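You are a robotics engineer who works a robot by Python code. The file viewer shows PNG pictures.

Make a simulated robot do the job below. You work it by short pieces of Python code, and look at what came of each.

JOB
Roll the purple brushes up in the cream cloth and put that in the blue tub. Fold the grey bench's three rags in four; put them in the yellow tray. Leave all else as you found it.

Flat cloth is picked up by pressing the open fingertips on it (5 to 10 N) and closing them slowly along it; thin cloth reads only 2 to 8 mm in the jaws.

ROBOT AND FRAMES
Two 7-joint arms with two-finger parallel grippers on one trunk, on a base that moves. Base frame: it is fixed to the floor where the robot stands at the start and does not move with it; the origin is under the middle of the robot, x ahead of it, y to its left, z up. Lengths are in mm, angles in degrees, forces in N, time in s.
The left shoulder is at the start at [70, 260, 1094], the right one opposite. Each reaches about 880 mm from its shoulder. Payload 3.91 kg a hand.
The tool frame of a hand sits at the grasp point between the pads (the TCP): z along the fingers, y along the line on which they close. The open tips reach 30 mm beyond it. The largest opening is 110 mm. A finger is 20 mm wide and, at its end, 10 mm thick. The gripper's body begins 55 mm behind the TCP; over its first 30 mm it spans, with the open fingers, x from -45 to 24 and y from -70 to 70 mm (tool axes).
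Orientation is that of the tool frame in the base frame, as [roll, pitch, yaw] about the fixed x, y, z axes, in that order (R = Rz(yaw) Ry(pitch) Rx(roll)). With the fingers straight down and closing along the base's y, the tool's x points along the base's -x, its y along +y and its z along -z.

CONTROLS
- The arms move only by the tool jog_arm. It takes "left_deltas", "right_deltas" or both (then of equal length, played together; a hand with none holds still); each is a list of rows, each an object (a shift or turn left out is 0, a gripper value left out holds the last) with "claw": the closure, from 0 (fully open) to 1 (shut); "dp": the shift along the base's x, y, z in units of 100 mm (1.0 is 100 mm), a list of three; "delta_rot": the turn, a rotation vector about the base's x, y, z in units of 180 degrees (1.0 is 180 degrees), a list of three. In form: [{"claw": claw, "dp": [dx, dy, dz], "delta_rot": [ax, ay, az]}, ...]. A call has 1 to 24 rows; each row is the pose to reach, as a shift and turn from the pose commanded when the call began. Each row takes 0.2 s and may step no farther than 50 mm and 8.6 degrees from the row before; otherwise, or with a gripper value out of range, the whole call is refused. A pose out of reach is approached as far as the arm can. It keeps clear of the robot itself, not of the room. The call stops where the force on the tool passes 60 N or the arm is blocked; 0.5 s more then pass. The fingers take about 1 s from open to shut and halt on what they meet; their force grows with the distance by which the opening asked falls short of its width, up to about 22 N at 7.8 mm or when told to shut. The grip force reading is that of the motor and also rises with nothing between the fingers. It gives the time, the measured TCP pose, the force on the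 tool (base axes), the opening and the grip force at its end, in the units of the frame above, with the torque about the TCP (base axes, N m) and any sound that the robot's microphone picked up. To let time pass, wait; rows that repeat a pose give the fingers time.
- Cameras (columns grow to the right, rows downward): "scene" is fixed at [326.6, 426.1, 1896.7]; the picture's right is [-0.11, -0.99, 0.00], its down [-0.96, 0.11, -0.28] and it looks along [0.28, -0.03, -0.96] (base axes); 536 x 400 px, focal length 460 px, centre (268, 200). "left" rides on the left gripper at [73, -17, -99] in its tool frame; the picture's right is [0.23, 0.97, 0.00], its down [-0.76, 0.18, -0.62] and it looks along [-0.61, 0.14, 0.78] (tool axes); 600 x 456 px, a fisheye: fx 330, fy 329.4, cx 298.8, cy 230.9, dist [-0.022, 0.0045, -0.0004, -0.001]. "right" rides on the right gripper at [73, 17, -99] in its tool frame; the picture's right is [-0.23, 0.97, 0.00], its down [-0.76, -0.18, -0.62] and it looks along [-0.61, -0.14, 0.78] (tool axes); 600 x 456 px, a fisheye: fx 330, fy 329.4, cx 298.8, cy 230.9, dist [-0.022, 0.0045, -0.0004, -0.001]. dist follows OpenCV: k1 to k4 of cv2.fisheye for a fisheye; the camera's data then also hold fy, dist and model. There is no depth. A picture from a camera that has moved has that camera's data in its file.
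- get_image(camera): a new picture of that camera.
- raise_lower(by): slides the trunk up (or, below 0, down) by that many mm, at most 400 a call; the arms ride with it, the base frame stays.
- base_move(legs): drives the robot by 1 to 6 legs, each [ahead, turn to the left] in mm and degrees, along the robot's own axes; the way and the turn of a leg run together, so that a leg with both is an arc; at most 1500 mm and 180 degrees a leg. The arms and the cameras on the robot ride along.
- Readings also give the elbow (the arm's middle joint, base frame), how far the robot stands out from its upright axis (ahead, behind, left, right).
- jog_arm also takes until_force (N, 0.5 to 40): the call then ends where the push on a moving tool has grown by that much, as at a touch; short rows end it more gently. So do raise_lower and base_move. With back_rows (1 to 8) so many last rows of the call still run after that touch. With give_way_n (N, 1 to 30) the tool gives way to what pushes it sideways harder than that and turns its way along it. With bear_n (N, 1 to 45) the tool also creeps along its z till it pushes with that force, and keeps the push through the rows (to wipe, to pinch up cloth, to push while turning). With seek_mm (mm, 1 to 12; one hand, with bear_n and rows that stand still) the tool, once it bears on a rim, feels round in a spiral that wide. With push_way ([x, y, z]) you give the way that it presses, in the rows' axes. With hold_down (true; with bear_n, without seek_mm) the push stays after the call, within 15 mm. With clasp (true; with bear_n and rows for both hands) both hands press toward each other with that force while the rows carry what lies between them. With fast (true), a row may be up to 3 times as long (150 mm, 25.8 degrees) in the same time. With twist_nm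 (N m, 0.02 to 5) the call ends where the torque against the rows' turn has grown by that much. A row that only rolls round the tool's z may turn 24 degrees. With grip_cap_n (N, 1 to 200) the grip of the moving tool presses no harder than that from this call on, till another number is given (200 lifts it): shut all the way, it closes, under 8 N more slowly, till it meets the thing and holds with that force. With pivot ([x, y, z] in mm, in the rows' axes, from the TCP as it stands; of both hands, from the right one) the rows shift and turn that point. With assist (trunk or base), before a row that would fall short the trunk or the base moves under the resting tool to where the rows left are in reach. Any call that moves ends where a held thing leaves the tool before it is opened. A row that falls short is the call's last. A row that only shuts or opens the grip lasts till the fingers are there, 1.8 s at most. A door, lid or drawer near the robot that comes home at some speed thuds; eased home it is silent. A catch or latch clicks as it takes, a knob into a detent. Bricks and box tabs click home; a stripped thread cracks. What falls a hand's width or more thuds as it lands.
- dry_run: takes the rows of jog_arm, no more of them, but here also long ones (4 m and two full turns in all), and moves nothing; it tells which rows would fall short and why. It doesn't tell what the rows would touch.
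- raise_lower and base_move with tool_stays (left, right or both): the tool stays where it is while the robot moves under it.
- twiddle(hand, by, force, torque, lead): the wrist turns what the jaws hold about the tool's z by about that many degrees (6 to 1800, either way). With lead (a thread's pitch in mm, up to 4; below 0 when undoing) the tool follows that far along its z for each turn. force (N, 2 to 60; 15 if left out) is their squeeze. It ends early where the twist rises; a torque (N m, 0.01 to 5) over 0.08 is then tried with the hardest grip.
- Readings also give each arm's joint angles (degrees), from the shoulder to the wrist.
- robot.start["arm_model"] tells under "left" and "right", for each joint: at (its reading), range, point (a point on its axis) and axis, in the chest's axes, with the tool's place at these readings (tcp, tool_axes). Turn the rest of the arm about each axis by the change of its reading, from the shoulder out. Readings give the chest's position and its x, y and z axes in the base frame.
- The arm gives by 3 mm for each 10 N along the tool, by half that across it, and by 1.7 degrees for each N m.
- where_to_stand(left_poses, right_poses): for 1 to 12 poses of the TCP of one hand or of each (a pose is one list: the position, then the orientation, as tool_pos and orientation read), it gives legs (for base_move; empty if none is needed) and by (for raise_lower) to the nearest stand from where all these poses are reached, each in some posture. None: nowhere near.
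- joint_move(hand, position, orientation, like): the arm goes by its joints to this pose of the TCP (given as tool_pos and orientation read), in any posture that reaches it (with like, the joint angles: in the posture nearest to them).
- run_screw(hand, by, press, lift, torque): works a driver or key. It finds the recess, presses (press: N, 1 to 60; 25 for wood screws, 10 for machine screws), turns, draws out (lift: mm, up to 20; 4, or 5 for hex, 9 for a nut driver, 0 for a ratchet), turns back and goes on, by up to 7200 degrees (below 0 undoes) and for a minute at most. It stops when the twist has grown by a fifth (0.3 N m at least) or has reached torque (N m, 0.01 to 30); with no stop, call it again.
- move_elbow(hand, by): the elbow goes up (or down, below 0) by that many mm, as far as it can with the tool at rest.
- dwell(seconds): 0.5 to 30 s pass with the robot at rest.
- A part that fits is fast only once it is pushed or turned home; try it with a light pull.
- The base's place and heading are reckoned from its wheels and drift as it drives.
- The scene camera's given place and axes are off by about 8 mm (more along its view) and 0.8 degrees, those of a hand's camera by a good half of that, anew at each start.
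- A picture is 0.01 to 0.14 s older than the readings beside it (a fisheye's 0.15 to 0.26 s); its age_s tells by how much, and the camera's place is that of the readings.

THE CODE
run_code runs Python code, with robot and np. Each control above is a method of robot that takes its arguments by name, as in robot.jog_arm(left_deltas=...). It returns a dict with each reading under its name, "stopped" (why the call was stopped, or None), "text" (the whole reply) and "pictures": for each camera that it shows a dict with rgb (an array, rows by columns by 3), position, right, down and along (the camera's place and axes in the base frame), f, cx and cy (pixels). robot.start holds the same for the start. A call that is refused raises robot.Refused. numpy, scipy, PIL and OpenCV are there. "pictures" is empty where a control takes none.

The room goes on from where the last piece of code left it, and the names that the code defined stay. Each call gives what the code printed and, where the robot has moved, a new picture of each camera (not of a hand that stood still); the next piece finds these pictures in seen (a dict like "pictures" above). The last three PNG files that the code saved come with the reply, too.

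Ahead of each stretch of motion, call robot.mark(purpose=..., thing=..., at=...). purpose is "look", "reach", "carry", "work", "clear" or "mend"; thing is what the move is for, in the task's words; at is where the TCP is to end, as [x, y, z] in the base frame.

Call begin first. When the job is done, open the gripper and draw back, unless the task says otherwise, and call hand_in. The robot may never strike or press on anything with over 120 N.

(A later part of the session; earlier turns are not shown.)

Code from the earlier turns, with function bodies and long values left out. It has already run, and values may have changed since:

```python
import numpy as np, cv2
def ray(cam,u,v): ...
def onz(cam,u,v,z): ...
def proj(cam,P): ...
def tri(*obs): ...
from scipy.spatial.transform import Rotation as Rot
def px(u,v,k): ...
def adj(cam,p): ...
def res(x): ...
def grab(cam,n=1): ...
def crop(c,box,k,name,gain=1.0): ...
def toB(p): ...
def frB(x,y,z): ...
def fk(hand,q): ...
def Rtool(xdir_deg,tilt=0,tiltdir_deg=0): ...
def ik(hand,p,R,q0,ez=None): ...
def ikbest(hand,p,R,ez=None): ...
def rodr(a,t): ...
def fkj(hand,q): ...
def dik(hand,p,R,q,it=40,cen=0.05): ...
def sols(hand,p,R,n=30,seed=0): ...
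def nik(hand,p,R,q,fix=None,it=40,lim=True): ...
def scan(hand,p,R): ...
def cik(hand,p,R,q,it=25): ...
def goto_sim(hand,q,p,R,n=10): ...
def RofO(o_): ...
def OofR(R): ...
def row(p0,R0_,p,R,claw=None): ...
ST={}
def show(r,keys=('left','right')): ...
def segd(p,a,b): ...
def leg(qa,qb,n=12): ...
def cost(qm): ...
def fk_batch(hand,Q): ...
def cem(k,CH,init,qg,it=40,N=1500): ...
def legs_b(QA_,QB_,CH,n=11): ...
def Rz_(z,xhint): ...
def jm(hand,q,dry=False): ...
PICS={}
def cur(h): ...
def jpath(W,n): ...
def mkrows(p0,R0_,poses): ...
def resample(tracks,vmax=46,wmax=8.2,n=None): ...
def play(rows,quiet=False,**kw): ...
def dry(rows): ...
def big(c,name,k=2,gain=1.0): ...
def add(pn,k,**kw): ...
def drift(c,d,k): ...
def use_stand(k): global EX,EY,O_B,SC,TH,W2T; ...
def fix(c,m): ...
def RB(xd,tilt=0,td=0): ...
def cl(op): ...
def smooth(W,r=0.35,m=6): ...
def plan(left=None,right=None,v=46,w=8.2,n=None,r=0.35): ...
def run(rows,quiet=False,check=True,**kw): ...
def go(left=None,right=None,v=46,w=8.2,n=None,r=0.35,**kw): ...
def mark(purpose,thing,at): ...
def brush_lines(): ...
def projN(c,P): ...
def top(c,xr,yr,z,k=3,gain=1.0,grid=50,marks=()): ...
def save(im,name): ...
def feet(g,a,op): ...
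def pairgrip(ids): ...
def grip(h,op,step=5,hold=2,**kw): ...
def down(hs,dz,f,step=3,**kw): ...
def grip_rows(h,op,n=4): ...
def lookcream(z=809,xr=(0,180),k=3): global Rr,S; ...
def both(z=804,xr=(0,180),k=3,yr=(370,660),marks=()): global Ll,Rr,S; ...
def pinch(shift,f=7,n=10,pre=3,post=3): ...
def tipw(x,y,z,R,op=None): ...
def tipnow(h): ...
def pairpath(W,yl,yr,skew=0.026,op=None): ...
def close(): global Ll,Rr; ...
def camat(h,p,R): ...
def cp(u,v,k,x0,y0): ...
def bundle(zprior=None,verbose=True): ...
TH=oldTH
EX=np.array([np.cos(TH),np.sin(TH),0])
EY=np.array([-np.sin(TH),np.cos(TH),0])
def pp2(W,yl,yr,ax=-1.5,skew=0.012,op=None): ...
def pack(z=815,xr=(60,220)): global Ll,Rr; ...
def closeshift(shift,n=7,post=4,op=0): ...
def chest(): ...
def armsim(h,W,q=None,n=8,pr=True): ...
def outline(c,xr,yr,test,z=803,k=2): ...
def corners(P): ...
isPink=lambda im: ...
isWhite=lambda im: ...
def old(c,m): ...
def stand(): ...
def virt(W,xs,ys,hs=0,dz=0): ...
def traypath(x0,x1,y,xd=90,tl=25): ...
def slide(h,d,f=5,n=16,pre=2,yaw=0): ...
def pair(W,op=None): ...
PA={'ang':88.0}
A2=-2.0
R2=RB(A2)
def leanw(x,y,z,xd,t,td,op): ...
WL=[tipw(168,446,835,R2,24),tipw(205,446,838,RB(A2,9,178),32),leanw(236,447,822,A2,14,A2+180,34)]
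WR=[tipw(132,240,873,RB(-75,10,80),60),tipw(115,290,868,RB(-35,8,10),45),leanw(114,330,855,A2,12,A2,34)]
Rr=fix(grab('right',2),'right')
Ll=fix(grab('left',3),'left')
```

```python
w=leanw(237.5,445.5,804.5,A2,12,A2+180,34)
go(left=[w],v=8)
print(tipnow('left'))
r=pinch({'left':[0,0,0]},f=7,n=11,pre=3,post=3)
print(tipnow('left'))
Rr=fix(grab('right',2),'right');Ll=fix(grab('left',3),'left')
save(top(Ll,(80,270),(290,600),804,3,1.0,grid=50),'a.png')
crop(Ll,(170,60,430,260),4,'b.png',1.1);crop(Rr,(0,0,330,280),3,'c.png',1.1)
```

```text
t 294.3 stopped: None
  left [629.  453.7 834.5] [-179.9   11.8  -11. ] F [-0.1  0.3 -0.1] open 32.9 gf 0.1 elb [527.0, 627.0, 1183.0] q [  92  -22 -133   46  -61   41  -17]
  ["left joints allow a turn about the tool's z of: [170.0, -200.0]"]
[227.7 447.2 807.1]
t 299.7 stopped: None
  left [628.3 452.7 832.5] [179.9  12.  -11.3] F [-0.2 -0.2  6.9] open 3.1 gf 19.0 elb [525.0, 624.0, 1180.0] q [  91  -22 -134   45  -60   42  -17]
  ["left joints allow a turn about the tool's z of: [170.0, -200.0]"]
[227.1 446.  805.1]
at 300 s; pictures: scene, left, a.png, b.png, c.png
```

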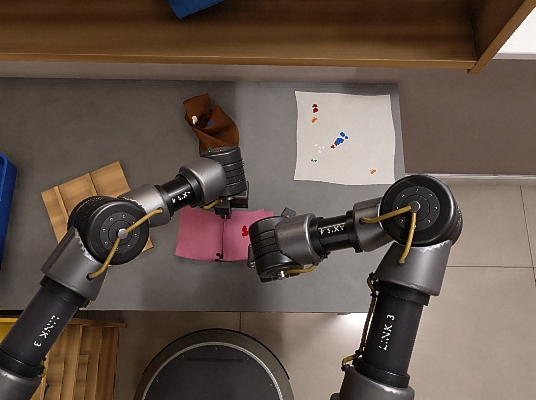

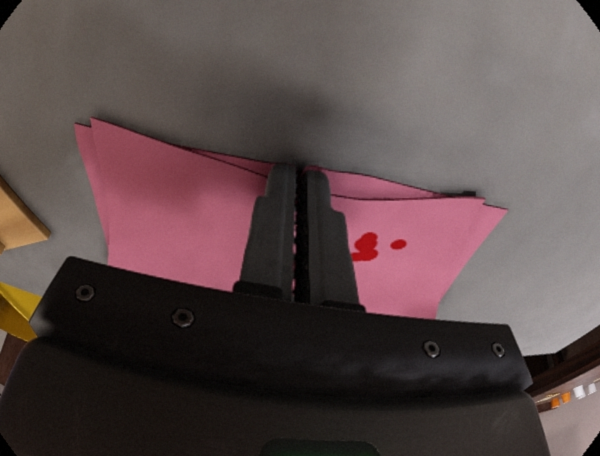

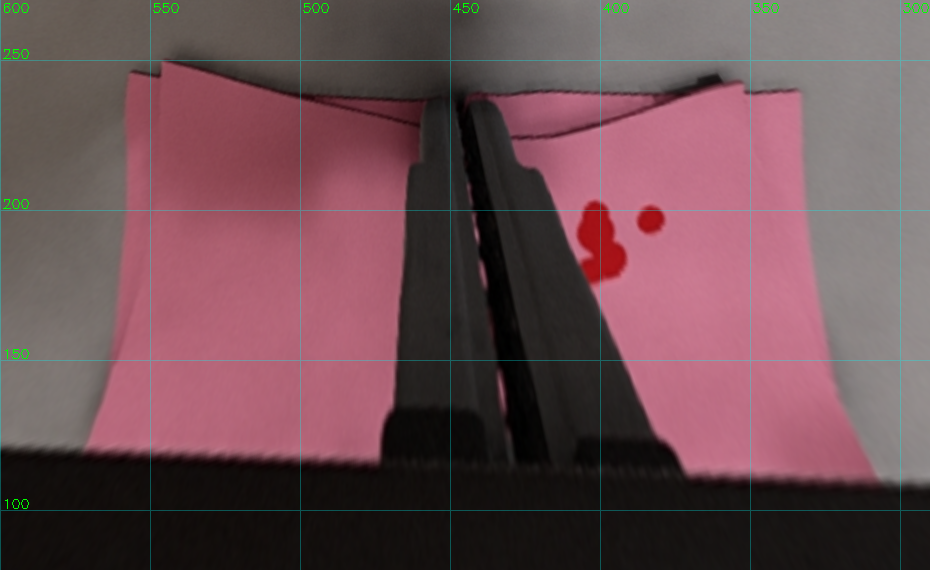

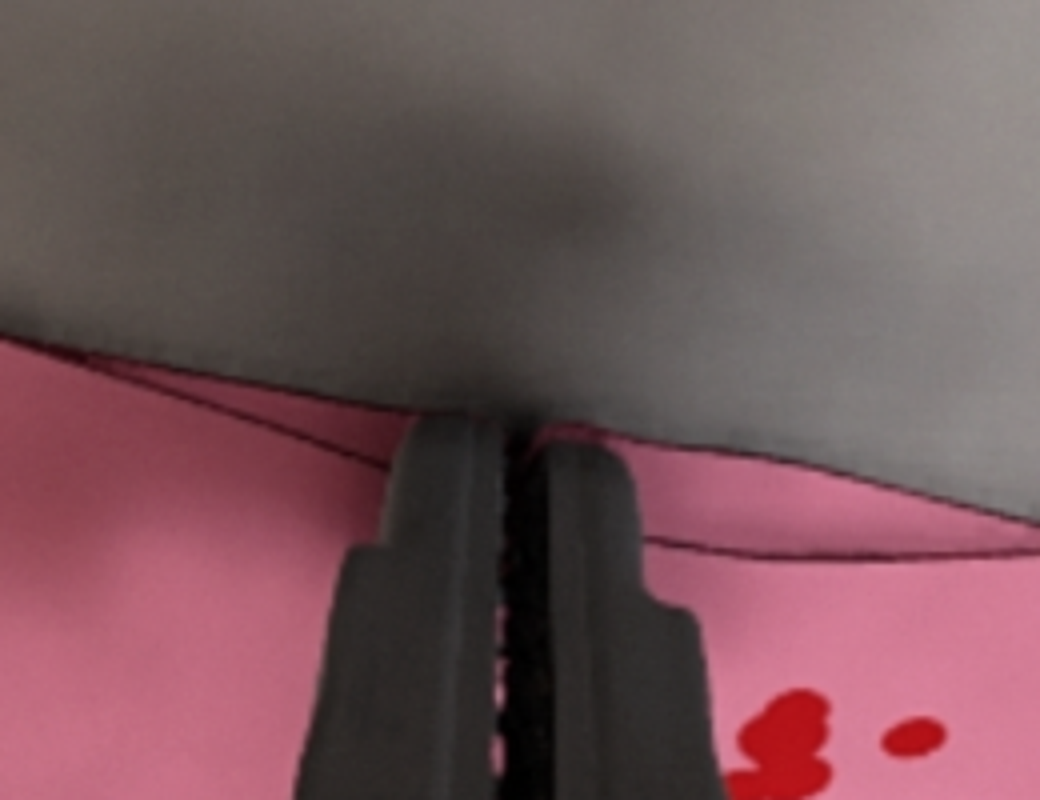

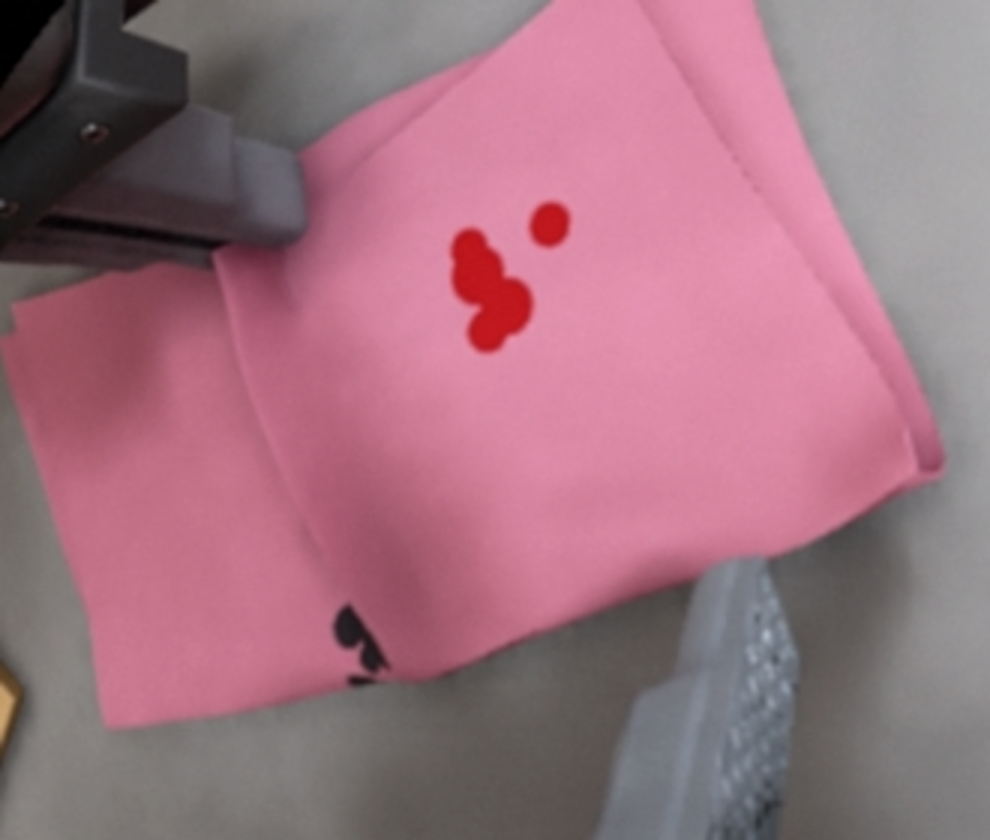

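```python
mark('mend','pink rag: even up the top layer',tipw(205,533,804,R2)[0])
go(left=[leanw(237.3,446,804.5,A2,12,A2+180,14)],n=3,quiet=True)
WL=[leanw(241,446,842,A2,11,A2+180,16),tipw(210,520,842,RB(A2,2,178),8),tipw(205,533,825,R2,6),tipw(205,533,807,R2,6)]
WR=[tipw(135,330,858,RB(A2,10,A2),28),tipw(195,362,845,RB(A2,2,A2),10),tipw(205,368,825,R2,6),tipw(205,368,807,R2,6)]
go(left=WL,right=WR,v=24)
print(tipnow('left'),tipnow('right'))
Rr=fix(grab('right',2),'right');Ll=fix(grab('left',2),'left')
save(np.vstack([top(c,(80,270),(290,600),804,2.6,1.0,grid=50) for c in(Ll,Rr)]),'a.png')
```

```text
t 304.0 stopped: None
  left [613.7 542.7 832.8] [-179.8   -0.3  -11. ] F [0.  0.  0.2] open 5.8 gf 0.2 elb [583.0, 747.0, 1214.0] q [  95   -1 -121   86  -59    7   -3]
  right [589.2 379.8 834.8] [179.9   0.1 -11. ] F [-0.1 -0.3  0. ] open 6.2 gf 0.0 elb [482.0, 204.0, 1214.0] q [  95   14 -120   95  -61    3   -9]
  ["left joints allow a turn about the tool's z of: [180.0, -180.0]", "right joints allow a turn about the tool's z of: [190.0, -170.0]"]
[204.5 532.5 804.8] [205.7 367.7 806.8]
at 304 s; pictures: scene, right, left, a.png
```

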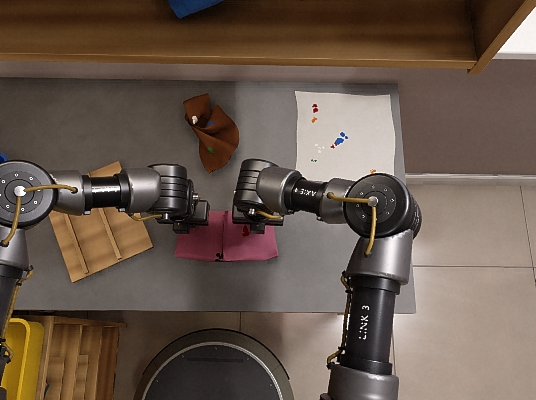

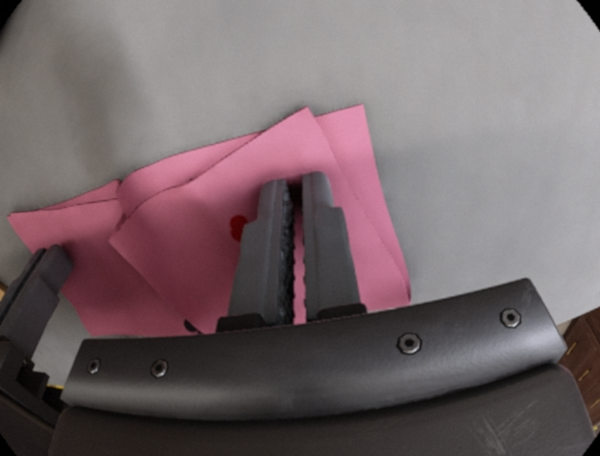

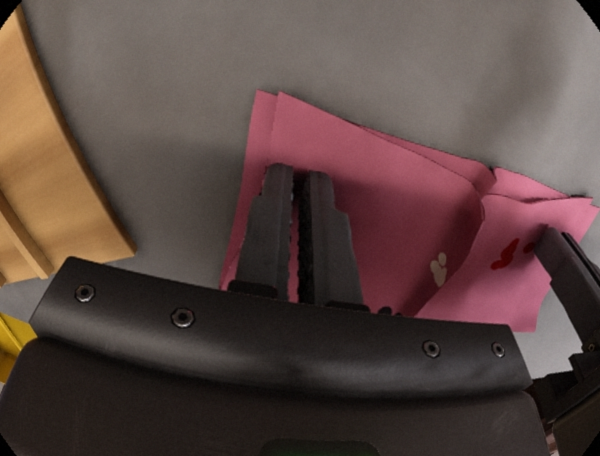

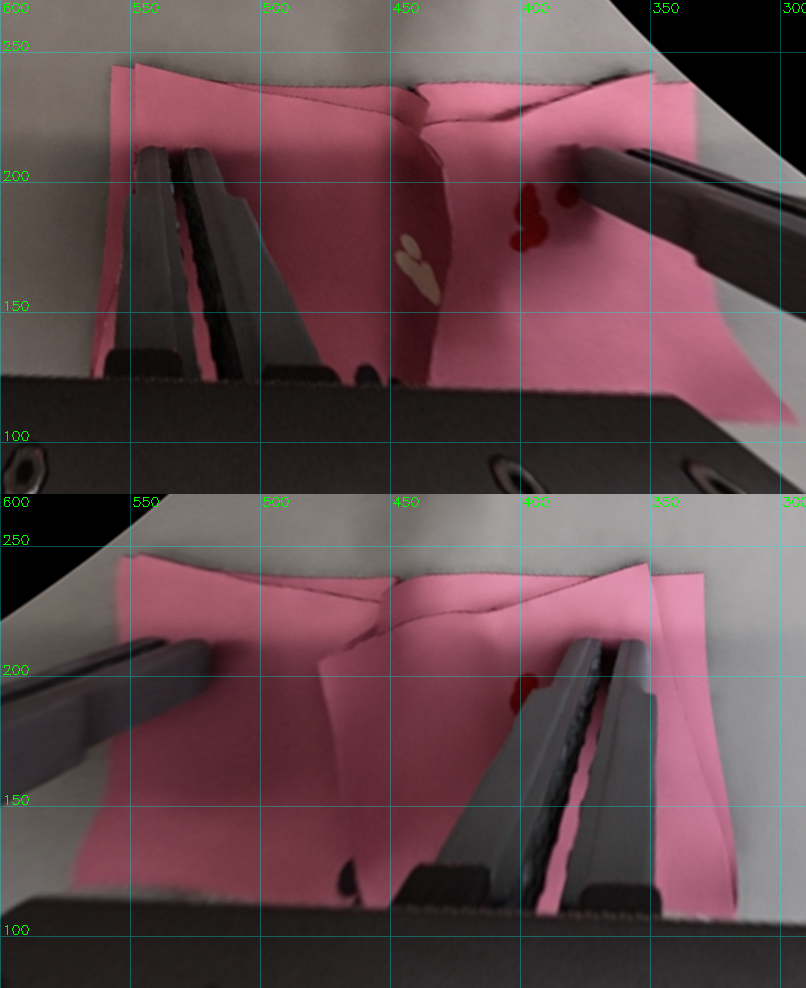

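```python
def slide2(ds,f=4,n=6,pre=2,post=1):
    a={}
    for h,d in ds.items():
        D=EX*d[0]+EY*d[1];ts=np.r_[np.linspace(0,1,n+1)[1:],[1]*post]
        a[h+'_deltas']=[{'dp':[0,0,-0.005]}]*pre+[{'dp':[float(v) for v in (D*t+[0,0,-0.5])/100]} for t in ts]
    r=robot.jog_arm(**a,bear_n=f);show(r,list(ds));return r
slide2({'left':(0,11),'right':(-1,-21)})
print(tipnow('left'),tipnow('right'))
Rr=fix(grab('right',2),'right');Ll=fix(grab('left',2),'left')
save(np.vstack([top(c,(80,270),(290,600),804,2.6,1.0,grid=50) for c in(Ll,Rr)]),'a.png')
```

```text
t 306.2 stopped: None
  left [615.3 552.5 832.3] [-180.    -0.3  -11.1] F [-1.5 -1.9  4.4] open 5.5 gf 0.0 elb [586.0, 757.0, 1214.0] q [  95    1 -121   87  -59    6   -4]
  right [584.7 361.1 832.6] [-179.7   -0.2  -11. ] F [0.6 1.7 4.1] open 6.0 gf 0.0 elb [473.9, 186.0, 1212.0] q [  95   17 -120   96  -60    2  -11]
  ["left joints allow a turn about the tool's z of: [180.0, -180.0]", "right joints allow a turn about the tool's z of: [190.0, -170.0]"]
[204.5 542.4 804.3] [204.3 348.7 804.6]
at 306 s; pictures: scene, right, left, a.png
```

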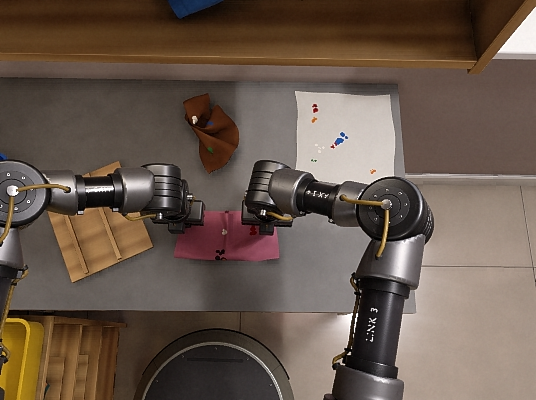

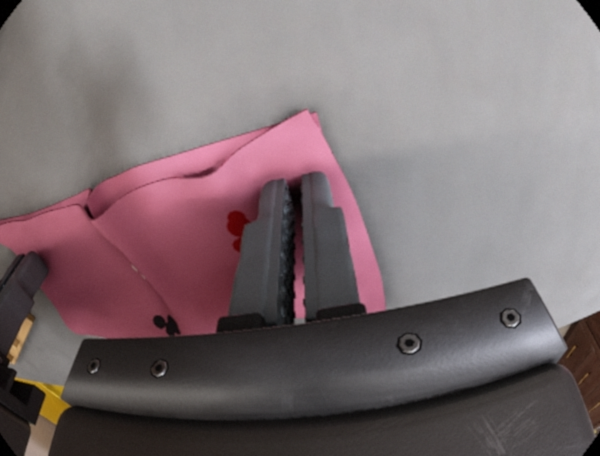

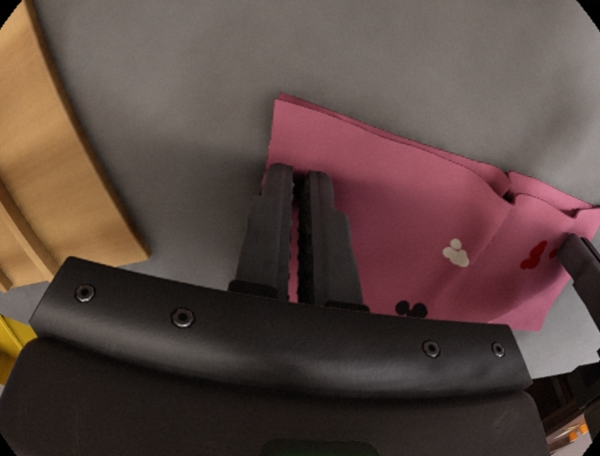

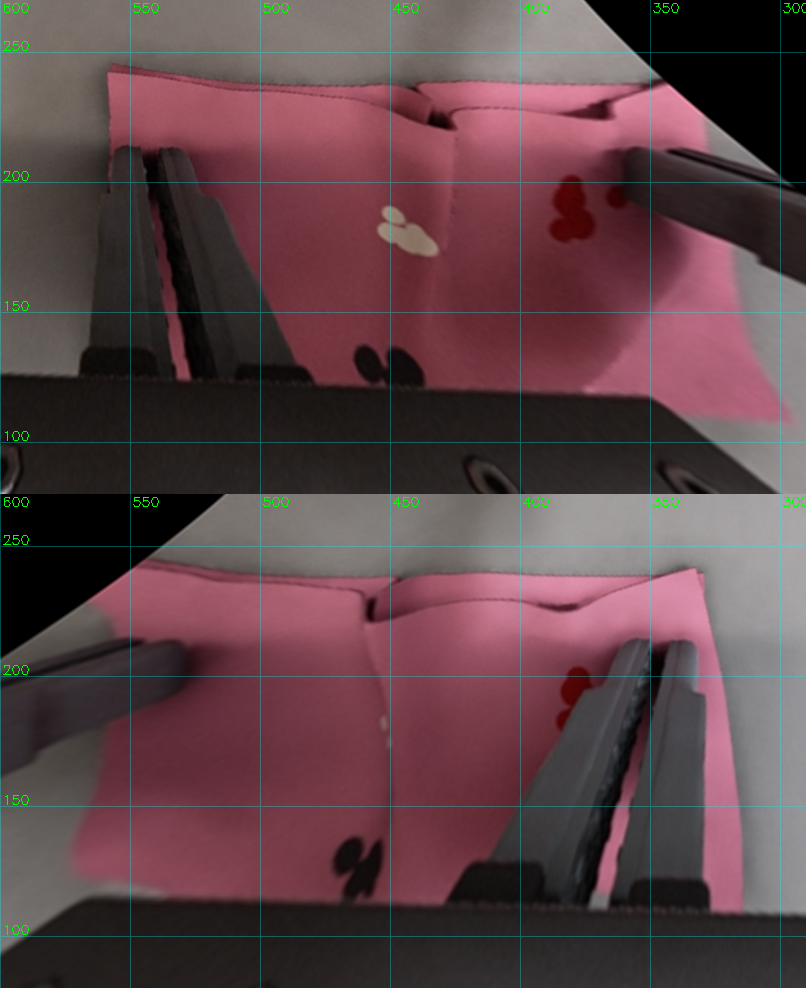

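```python
WL=[tipw(205,541,830,R2,10),leanw(232,505,842,A2,10,A2+180,24),leanw(238,447,838,A2,12,A2+180,28),leanw(238,446,822,A2,12,A2+180,28)]
WR=[tipw(195,350,832,RB(A2,2,A2),10),leanw(125,375,846,A2,11,A2,24),leanw(114,443,842,A2,12,A2,30),leanw(114,444,826,A2,12,A2,30)]
mark('reach','pink rag: ends of the second crease',WL[-1][0])
go(left=WL,right=WR,v=26)
print(tipnow('left'),tipnow('right'))
Rr=fix(grab('right',2),'right');Ll=fix(grab('left',2),'left')
mk=feet((228,446),A2,28)+feet((124,444),A2,30)
save(np.vstack([top(c,(80,270),(300,590),804,2.8,1.0,grid=50,marks=mk) for c in(Ll,Rr)]),'a.png')
```

```text
t 308.2 stopped: None
  left [630.  454.1 849.2] [-179.9   12.3  -10.9] F [-0.3  0.4 -0.4] open 27.6 gf 0.0 elb [528.0, 627.0, 1189.0] q [  93  -22 -130   45  -64   41  -19]
  right [514.6 467.4 854.2] [179.8 -11.7 -11.1] F [ 0.  -0.1 -0.1] open 30.0 gf 0.0 elb [499.0, 277.0, 1227.0] q [  97    3 -117  116  -67  -16   23]
  ["left joints allow a turn about the tool's z of: [170.0, -200.0]", "right joints allow a turn about the tool's z of: [150.0, -200.0]"]
[228.4 447.7 821.8] [123.9 442.2 826.8]
at 308 s; pictures: scene, right, left, a.png
```

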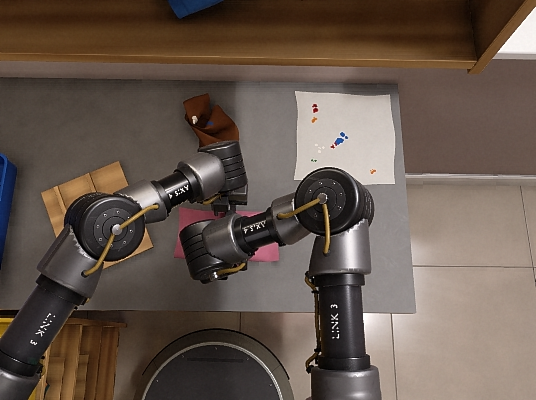

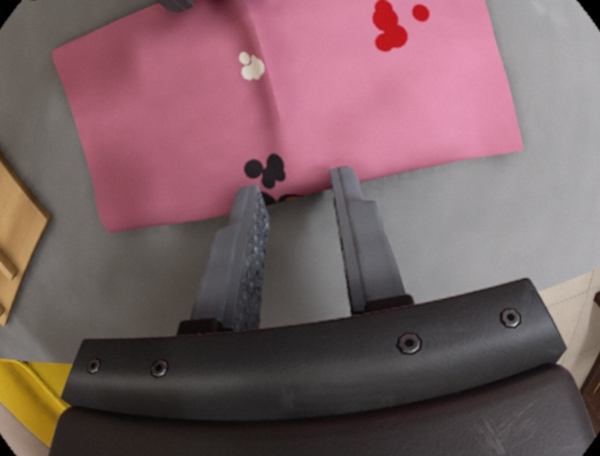

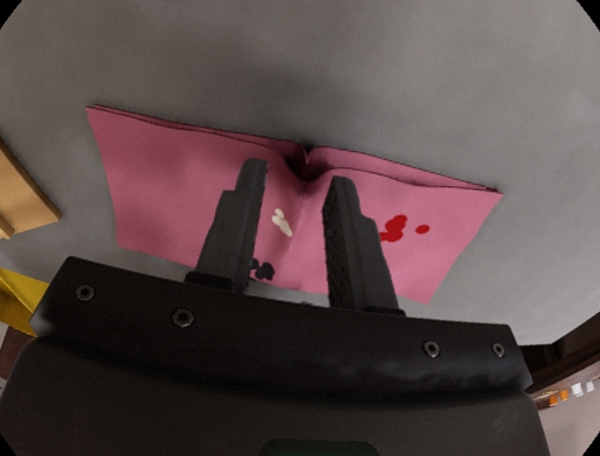

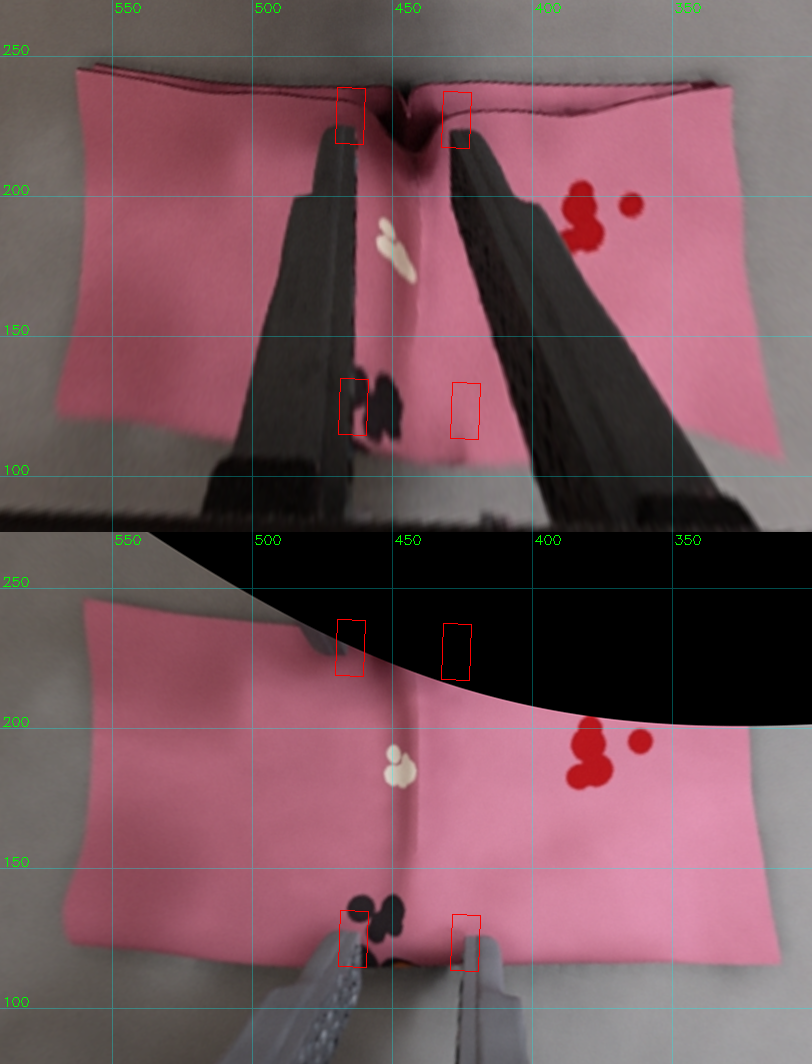

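```python
go(left=[leanw(238.5,445,804,A2,12,A2+180,26)],right=[leanw(118,442,805.5,A2,12,A2,30)],v=8,quiet=True)
print(tipnow('left'),tipnow('right'))
r=pinch({'left':[0,0,0],'right':[0,0,0]},f=6,n=9,pre=3,post=3)
print(tipnow('left'),tipnow('right'))
Rr=fix(grab('right',2),'right');Ll=fix(grab('left',2),'left')
save(np.vstack([top(c,(80,270),(300,590),804,2.8,1.0,grid=50) for c in(Ll,Rr)]),'a.png')
```

```text
[228.4 445.1 806.7] [127.6 441.6 807.4]
t 314.3 stopped: None
  left [629.  451.6 832.5] [179.8  11.8 -11.2] F [0.8 1.4 6.5] open 4.3 gf 21.2 elb [524.0, 623.0, 1176.0] q [  90  -22 -132   43  -63   41  -20]
  right [518.9 465.2 833.5] [179.9 -12.3 -11.2] F [-0.7 -2.4  5.6] open 6.2 gf 22.1 elb [500.0, 275.0, 1207.0] q [  94    3 -119  114  -66  -19   20]
  ["left joints allow a turn about the tool's z of: [170.0, -200.0]", "right joints allow a turn about the tool's z of: [150.0, -200.0]"]
[228.  445.  805.1] [128.8 440.7 806.1]
at 314 s; pictures: scene, right, left, a.png
```

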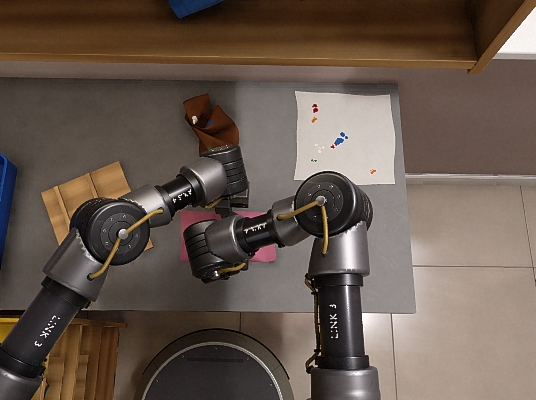

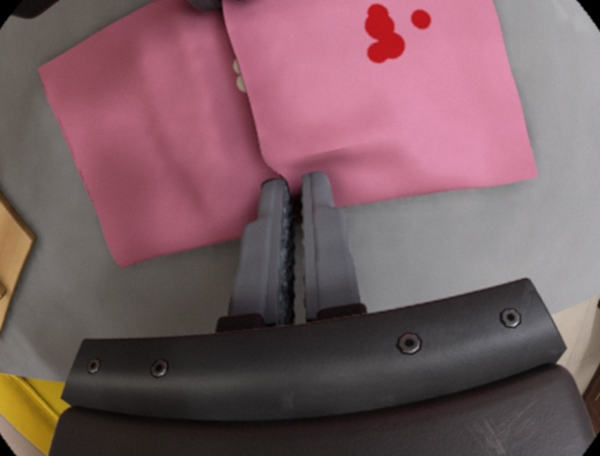

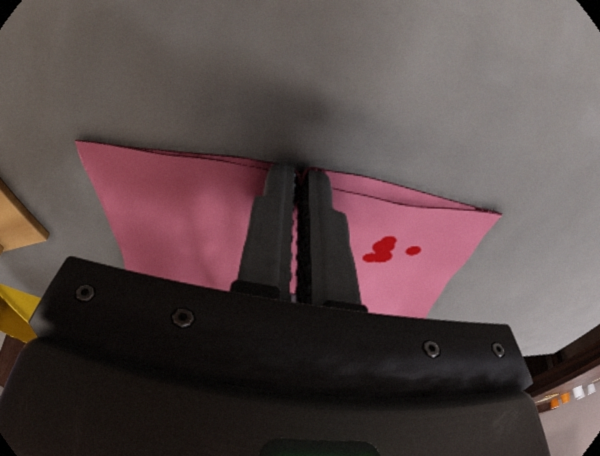

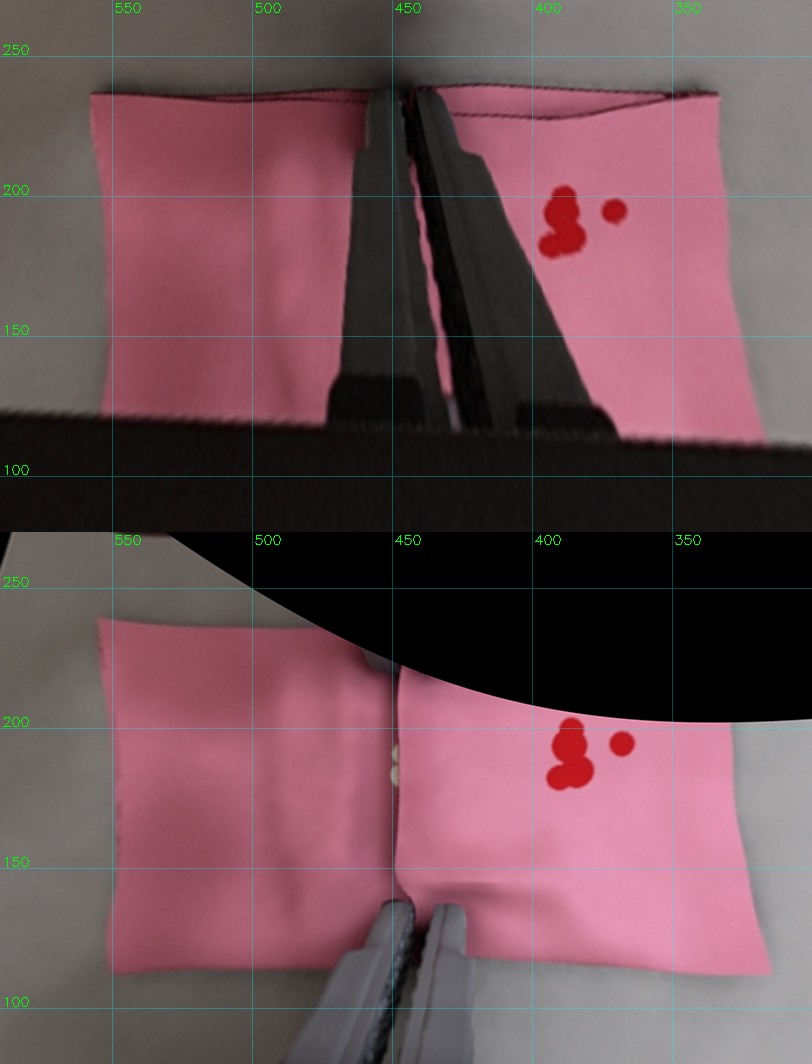

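```python
def setpair():
    a,b=tipnow('left'),tipnow('right');c=(a+b)/2;psi=np.degrees(np.arctan2(*(a-b)[1::-1]))
    M=Rot.from_euler('z',psi+np.degrees(TH),degrees=True).as_matrix();c0=frB(*c)
    PA['rel']={h:(M.T@(cur(h)[0]-c0),M.T@cur(h)[1]) for h in('left','right')};return c,psi
def rigid(W,op=None):
    "W: (xc,yc,z,psi,tilt[,op]); psi: bench direction from right to left hand; tilt>0: fingers point to psi-90"
    out={'left':[],'right':[]}
    for w in W:
        x,y,z,psi,t=w[:5];o_=w[5] if len(w)>5 else op
        M=Rot.from_euler('z',psi+np.degrees(TH),degrees=True).as_matrix()@Rot.from_euler('x',-t,degrees=True).as_matrix()
        for h in out: out[h].append((frB(x,y,z)+M@PA['rel'][h][0],M@PA['rel'][h][1],o_))
    return out
print(setpair())
W=rigid([(178,443,850,2.5,0),(172,455,925,12,0),(140,490,946,55,0),(112,508,946,89,0)])
ql=armsim('left',W['left']);qr=armsim('right',W['right'])
x0,y0,h0=stand();c,A=chest()
for h,q in(('left',ql),('right',qr)):
    e=toB(c+A@fkj(h,q)[2][3]);print(h,'elbow radius',np.hypot(e[0]-x0,e[1]-y0),e[2])
W2=rigid([(-340,1100,900,180,10),(-340,1165,800,180,20),(-340,1100,740,180,20),(-340,1035,695,180,20)])
print(W2['left'][-1][1][:,2]@EX,W2['left'][-1][1][:,2]@EY)
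for H in(80,90,100):
    V={h:W[h]+virt(W2[h],x0,y0,H) for h in W}
    t=robot.dry_run(**{h+'_deltas':mkrows(*cur(h),[(w[0],w[1],None) for w in V[h]]) for h in V})['text'];print(H,t[:400])
```

```text
(array([178.4, 442.9, 805.6]), np.float64(2.4637944303387798))
[233. 445. 877.] err 0.0 q [  96.  -20. -128.   49.  -65.   41.  -18.] elb [ 107.  608. 1212.] wr [ 272.  444. 1063.]
[226. 466. 952.] err 0.0 q [ 104.  -12. -117.   62.  -71.   37.   -7.] elb [ 120.  658. 1268.] wr [ 265.  472. 1138.]
[172. 535. 973.] err 0.0 q [ 102.   11. -101.   98.  -70.   18.   51.] elb [ 135.  804. 1269.] wr [ 196.  565. 1159.]
[113. 563. 973.] err 0.0 q [102.  18. -97. 120. -70.   6.  99.] elb [ 128.  851. 1264.] wr [ 116.  602. 1159.]
[122. 441. 878.] err 0.0 q [ 100.    4. -115.  118.  -69.  -14.   23.] elb [ 130.  246. 1245.] wr [  82.  443. 1064.]
[118. 444. 953.] err 0.0 q [ 109.    6. -109.  123.  -69.   -5.   17.] elb [ 116.  230. 1307.] wr [  77.  439. 1139.]
[108. 445. 974.] err 0.0 q [ 110.   13. -107.  126.  -63.   -2.  -30.] elb [ 108.  184. 1313.] wr [  82.  414. 1160.]
[111. 452. 974.] err 0.0 q [ 109.   15. -107.  121.  -59.    5.  -69.] elb [ 108.  171. 1305.] wr [ 106.  412. 1160.]
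left elbow radius 552.1783933339764 1264.3316442184848
right elbow radius 540.3679873799882 1305.0462537447365
0.20411166768851455 0.3225838142066635
80 every row is in reach
90 every row is in reach
100 every row is in reach
at 314 s; pictures: scene
```

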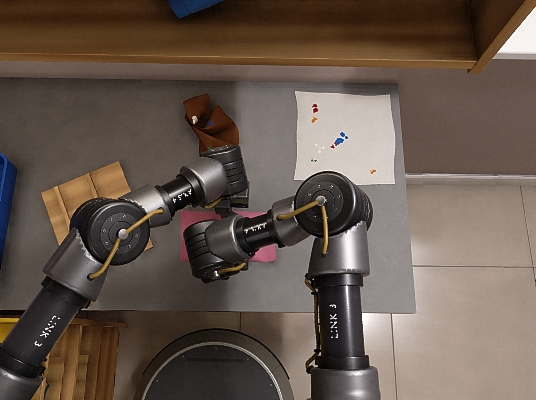

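```python
W=rigid([(178,443,850,2.5,0),(176,462,935,12,0),(168,530,962,55,0),(165,580,962,89,0)])
ql=armsim('left',W['left']);qr=armsim('right',W['right'])
mark('work','pink rag: second fold',W['left'][-1][0])
go(**W,v=22,w=6)
def elb():
    x0,y0,h0=stand()
    for h in('left','right'):
        e=toB(np.array(ST[h+'_elbow']));print(h,'elbow',e.round(),'radius',round(np.hypot(e[0]-x0,e[1]-y0)))
elb()
Rr=fix(grab('right',2),'right');Ll=fix(grab('left',2),'left');S=fix(grab('scene',2),'scene')
crop(Ll,(170,40,430,260),4,'a.png',1.1)
```

```text
[233. 445. 877.] err 0.0 q [  96.  -20. -128.   49.  -65.   41.  -18.] elb [ 107.  608. 1212.] wr [ 272.  444. 1063.]
[230. 473. 962.] err 0.0 q [ 105.  -11. -117.   62.  -71.   39.   -8.] elb [ 120.  663. 1276.] wr [ 269.  479. 1148.]
[200. 575. 989.] err 0.0 q [ 105.   15. -104.   95.  -71.   22.   44.] elb [ 128.  832. 1285.] wr [ 224.  605. 1175.]
[166. 635. 989.] err 0.0 q [ 105.   28. -101.  114.  -70.   12.   83.] elb [ 104.  916. 1278.] wr [ 169.  674. 1175.]
[122. 441. 878.] err 0.0 q [ 100.    4. -115.  118.  -69.  -14.   23.] elb [ 130.  246. 1245.] wr [  82.  443. 1064.]
[122. 451. 963.] err 0.0 q [ 110.    6. -109.  122.  -69.   -3.   16.] elb [ 113.  234. 1315.] wr [  81.  446. 1149.]
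[136. 485. 990.] err 0.0 q [ 111.    8. -106.  116.  -62.    3.  -33.] elb [ 109.  218. 1324.] wr [ 110.  454. 1176.]
[164. 524. 990.] err 0.0 q [ 111.    4. -109.  103.  -57.   14.  -74.] elb [ 112.  244. 1319.] wr [ 159.  484. 1176.]
t 319.3 stopped: None
  left [592.7 650.4 986.6] [-179.9   11.8   75.4] F [-0.5 -1.6 -0.6] open 3.8 gf 20.1 elb [577.0, 937.0, 1273.0] q [ 104   28 -100  114  -70   12   83]
  right [572.1 541.7 987.6] [-179.9  -12.2   75.4] F [ 0.1  1.2 -0.3] open 2.2 gf 21.8 elb [479.0, 272.0, 1316.1] q [ 110    4 -108  102  -57   13  -74]
  ["left joints allow a turn about the tool's z of: [260.0, -90.0]", "right joints allow a turn about the tool's z of: [250.0, -110.0]"]
left elbow [ 106.  916. 1273.] radius 578
right elbow [ 114.  244. 1316.] radius 502
at 320 s; pictures: scene, right, left, a.png
```

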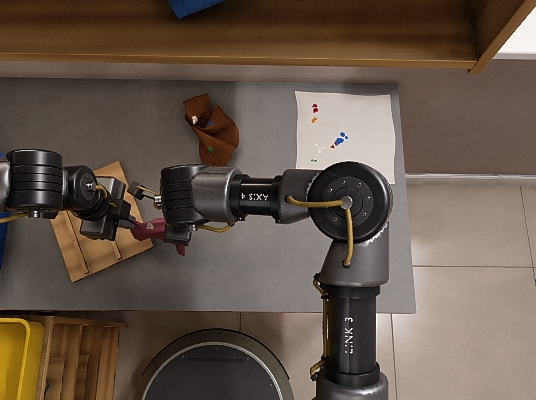

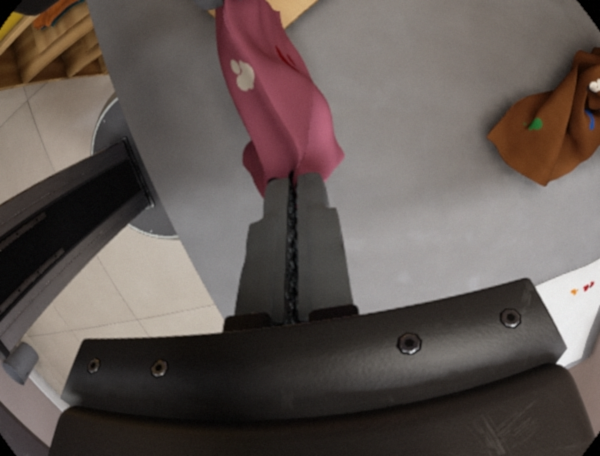

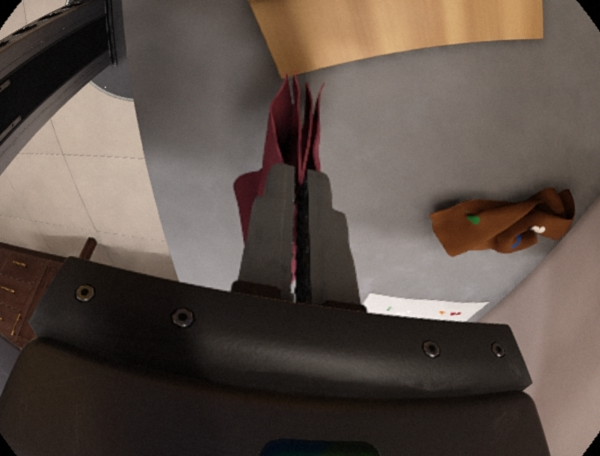

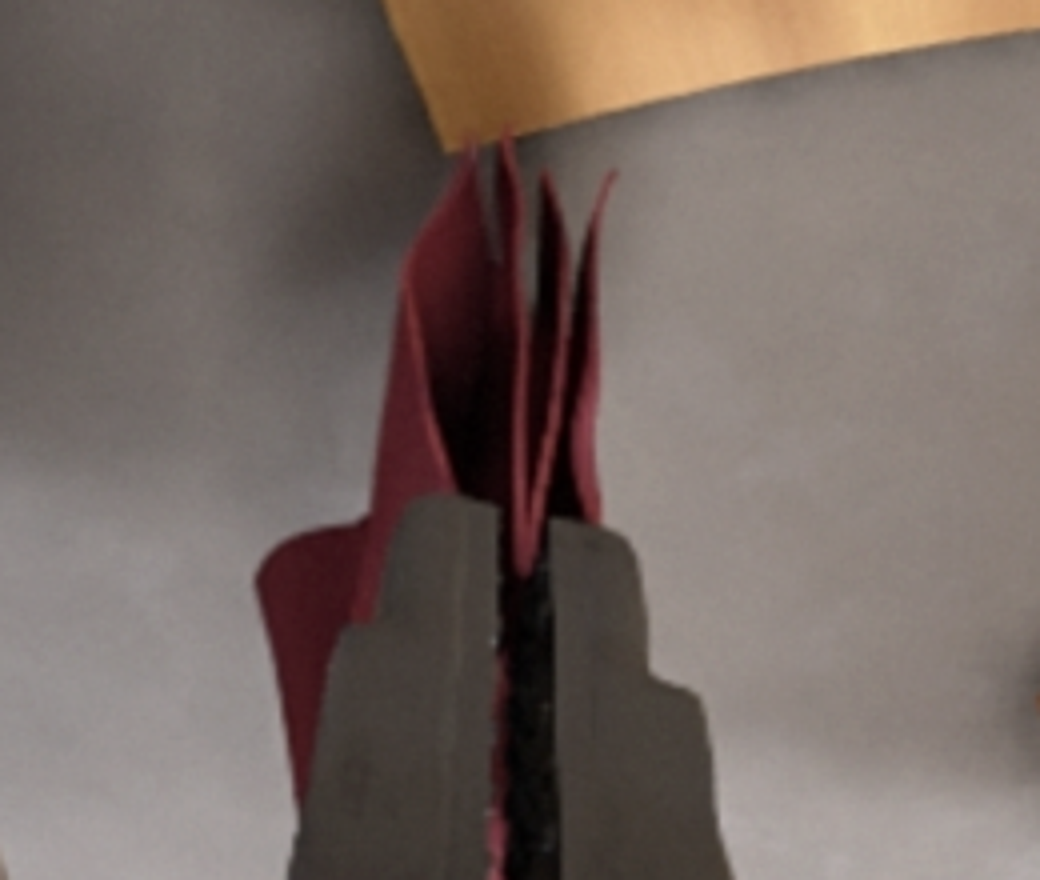

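```python
PICS['bL2']=Ll;PICS['bR2']=Rr
mark('carry','pink rag to the yellow tray',tipw(-390,1035,700,RB(180))[0])
r=robot.base_move(legs=[[0,90]]);show(r)
print(stand());elb();print(tipnow('left'),tipnow('right'))
Rr=fix(grab('right',2),'right');Ll=fix(grab('left',2),'left');S=fix(grab('scene',2),'scene')
save(np.hstack([top(c,(-560,60),(850,1260),775,1.3,1.0,grid=50) for c in(Ll,Rr,S)]),'a.png')
save(np.hstack([top(c,(-560,60),(850,1260),677,1.3,1.0,grid=50) for c in(Ll,Rr,S)]),'b.png')
```

```text
t 324.2 stopped: None
  left [  71.7 1093.9  986.7] [-179.8   11.9  163.3] F [ 0.  -0.5 -0.5] open 3.8 gf 20.4 elb [-216.0, 1088.0, 1272.0] q [ 104   29 -100  114  -70   12   83]
  right [ 179.6 1069.9  987.2] [-179.9  -12.1  163.4] F [ 0.  -0.2 -0.2] open 2.2 gf 21.8 elb [445.0, 968.0, 1316.0] q [ 110    4 -108  102  -57   13  -74]
(np.float64(-309.46138076525165), np.float64(508.7782223384), np.float64(87.04441412966949))
left elbow [-701.  941. 1272.] radius 583
right elbow [ -29.  926. 1316.] radius 503
[-411.9  990.7  959.3] [-313.1  985.6  959.8]
at 324 s; pictures: scene, right, left, a.png, b.png
```

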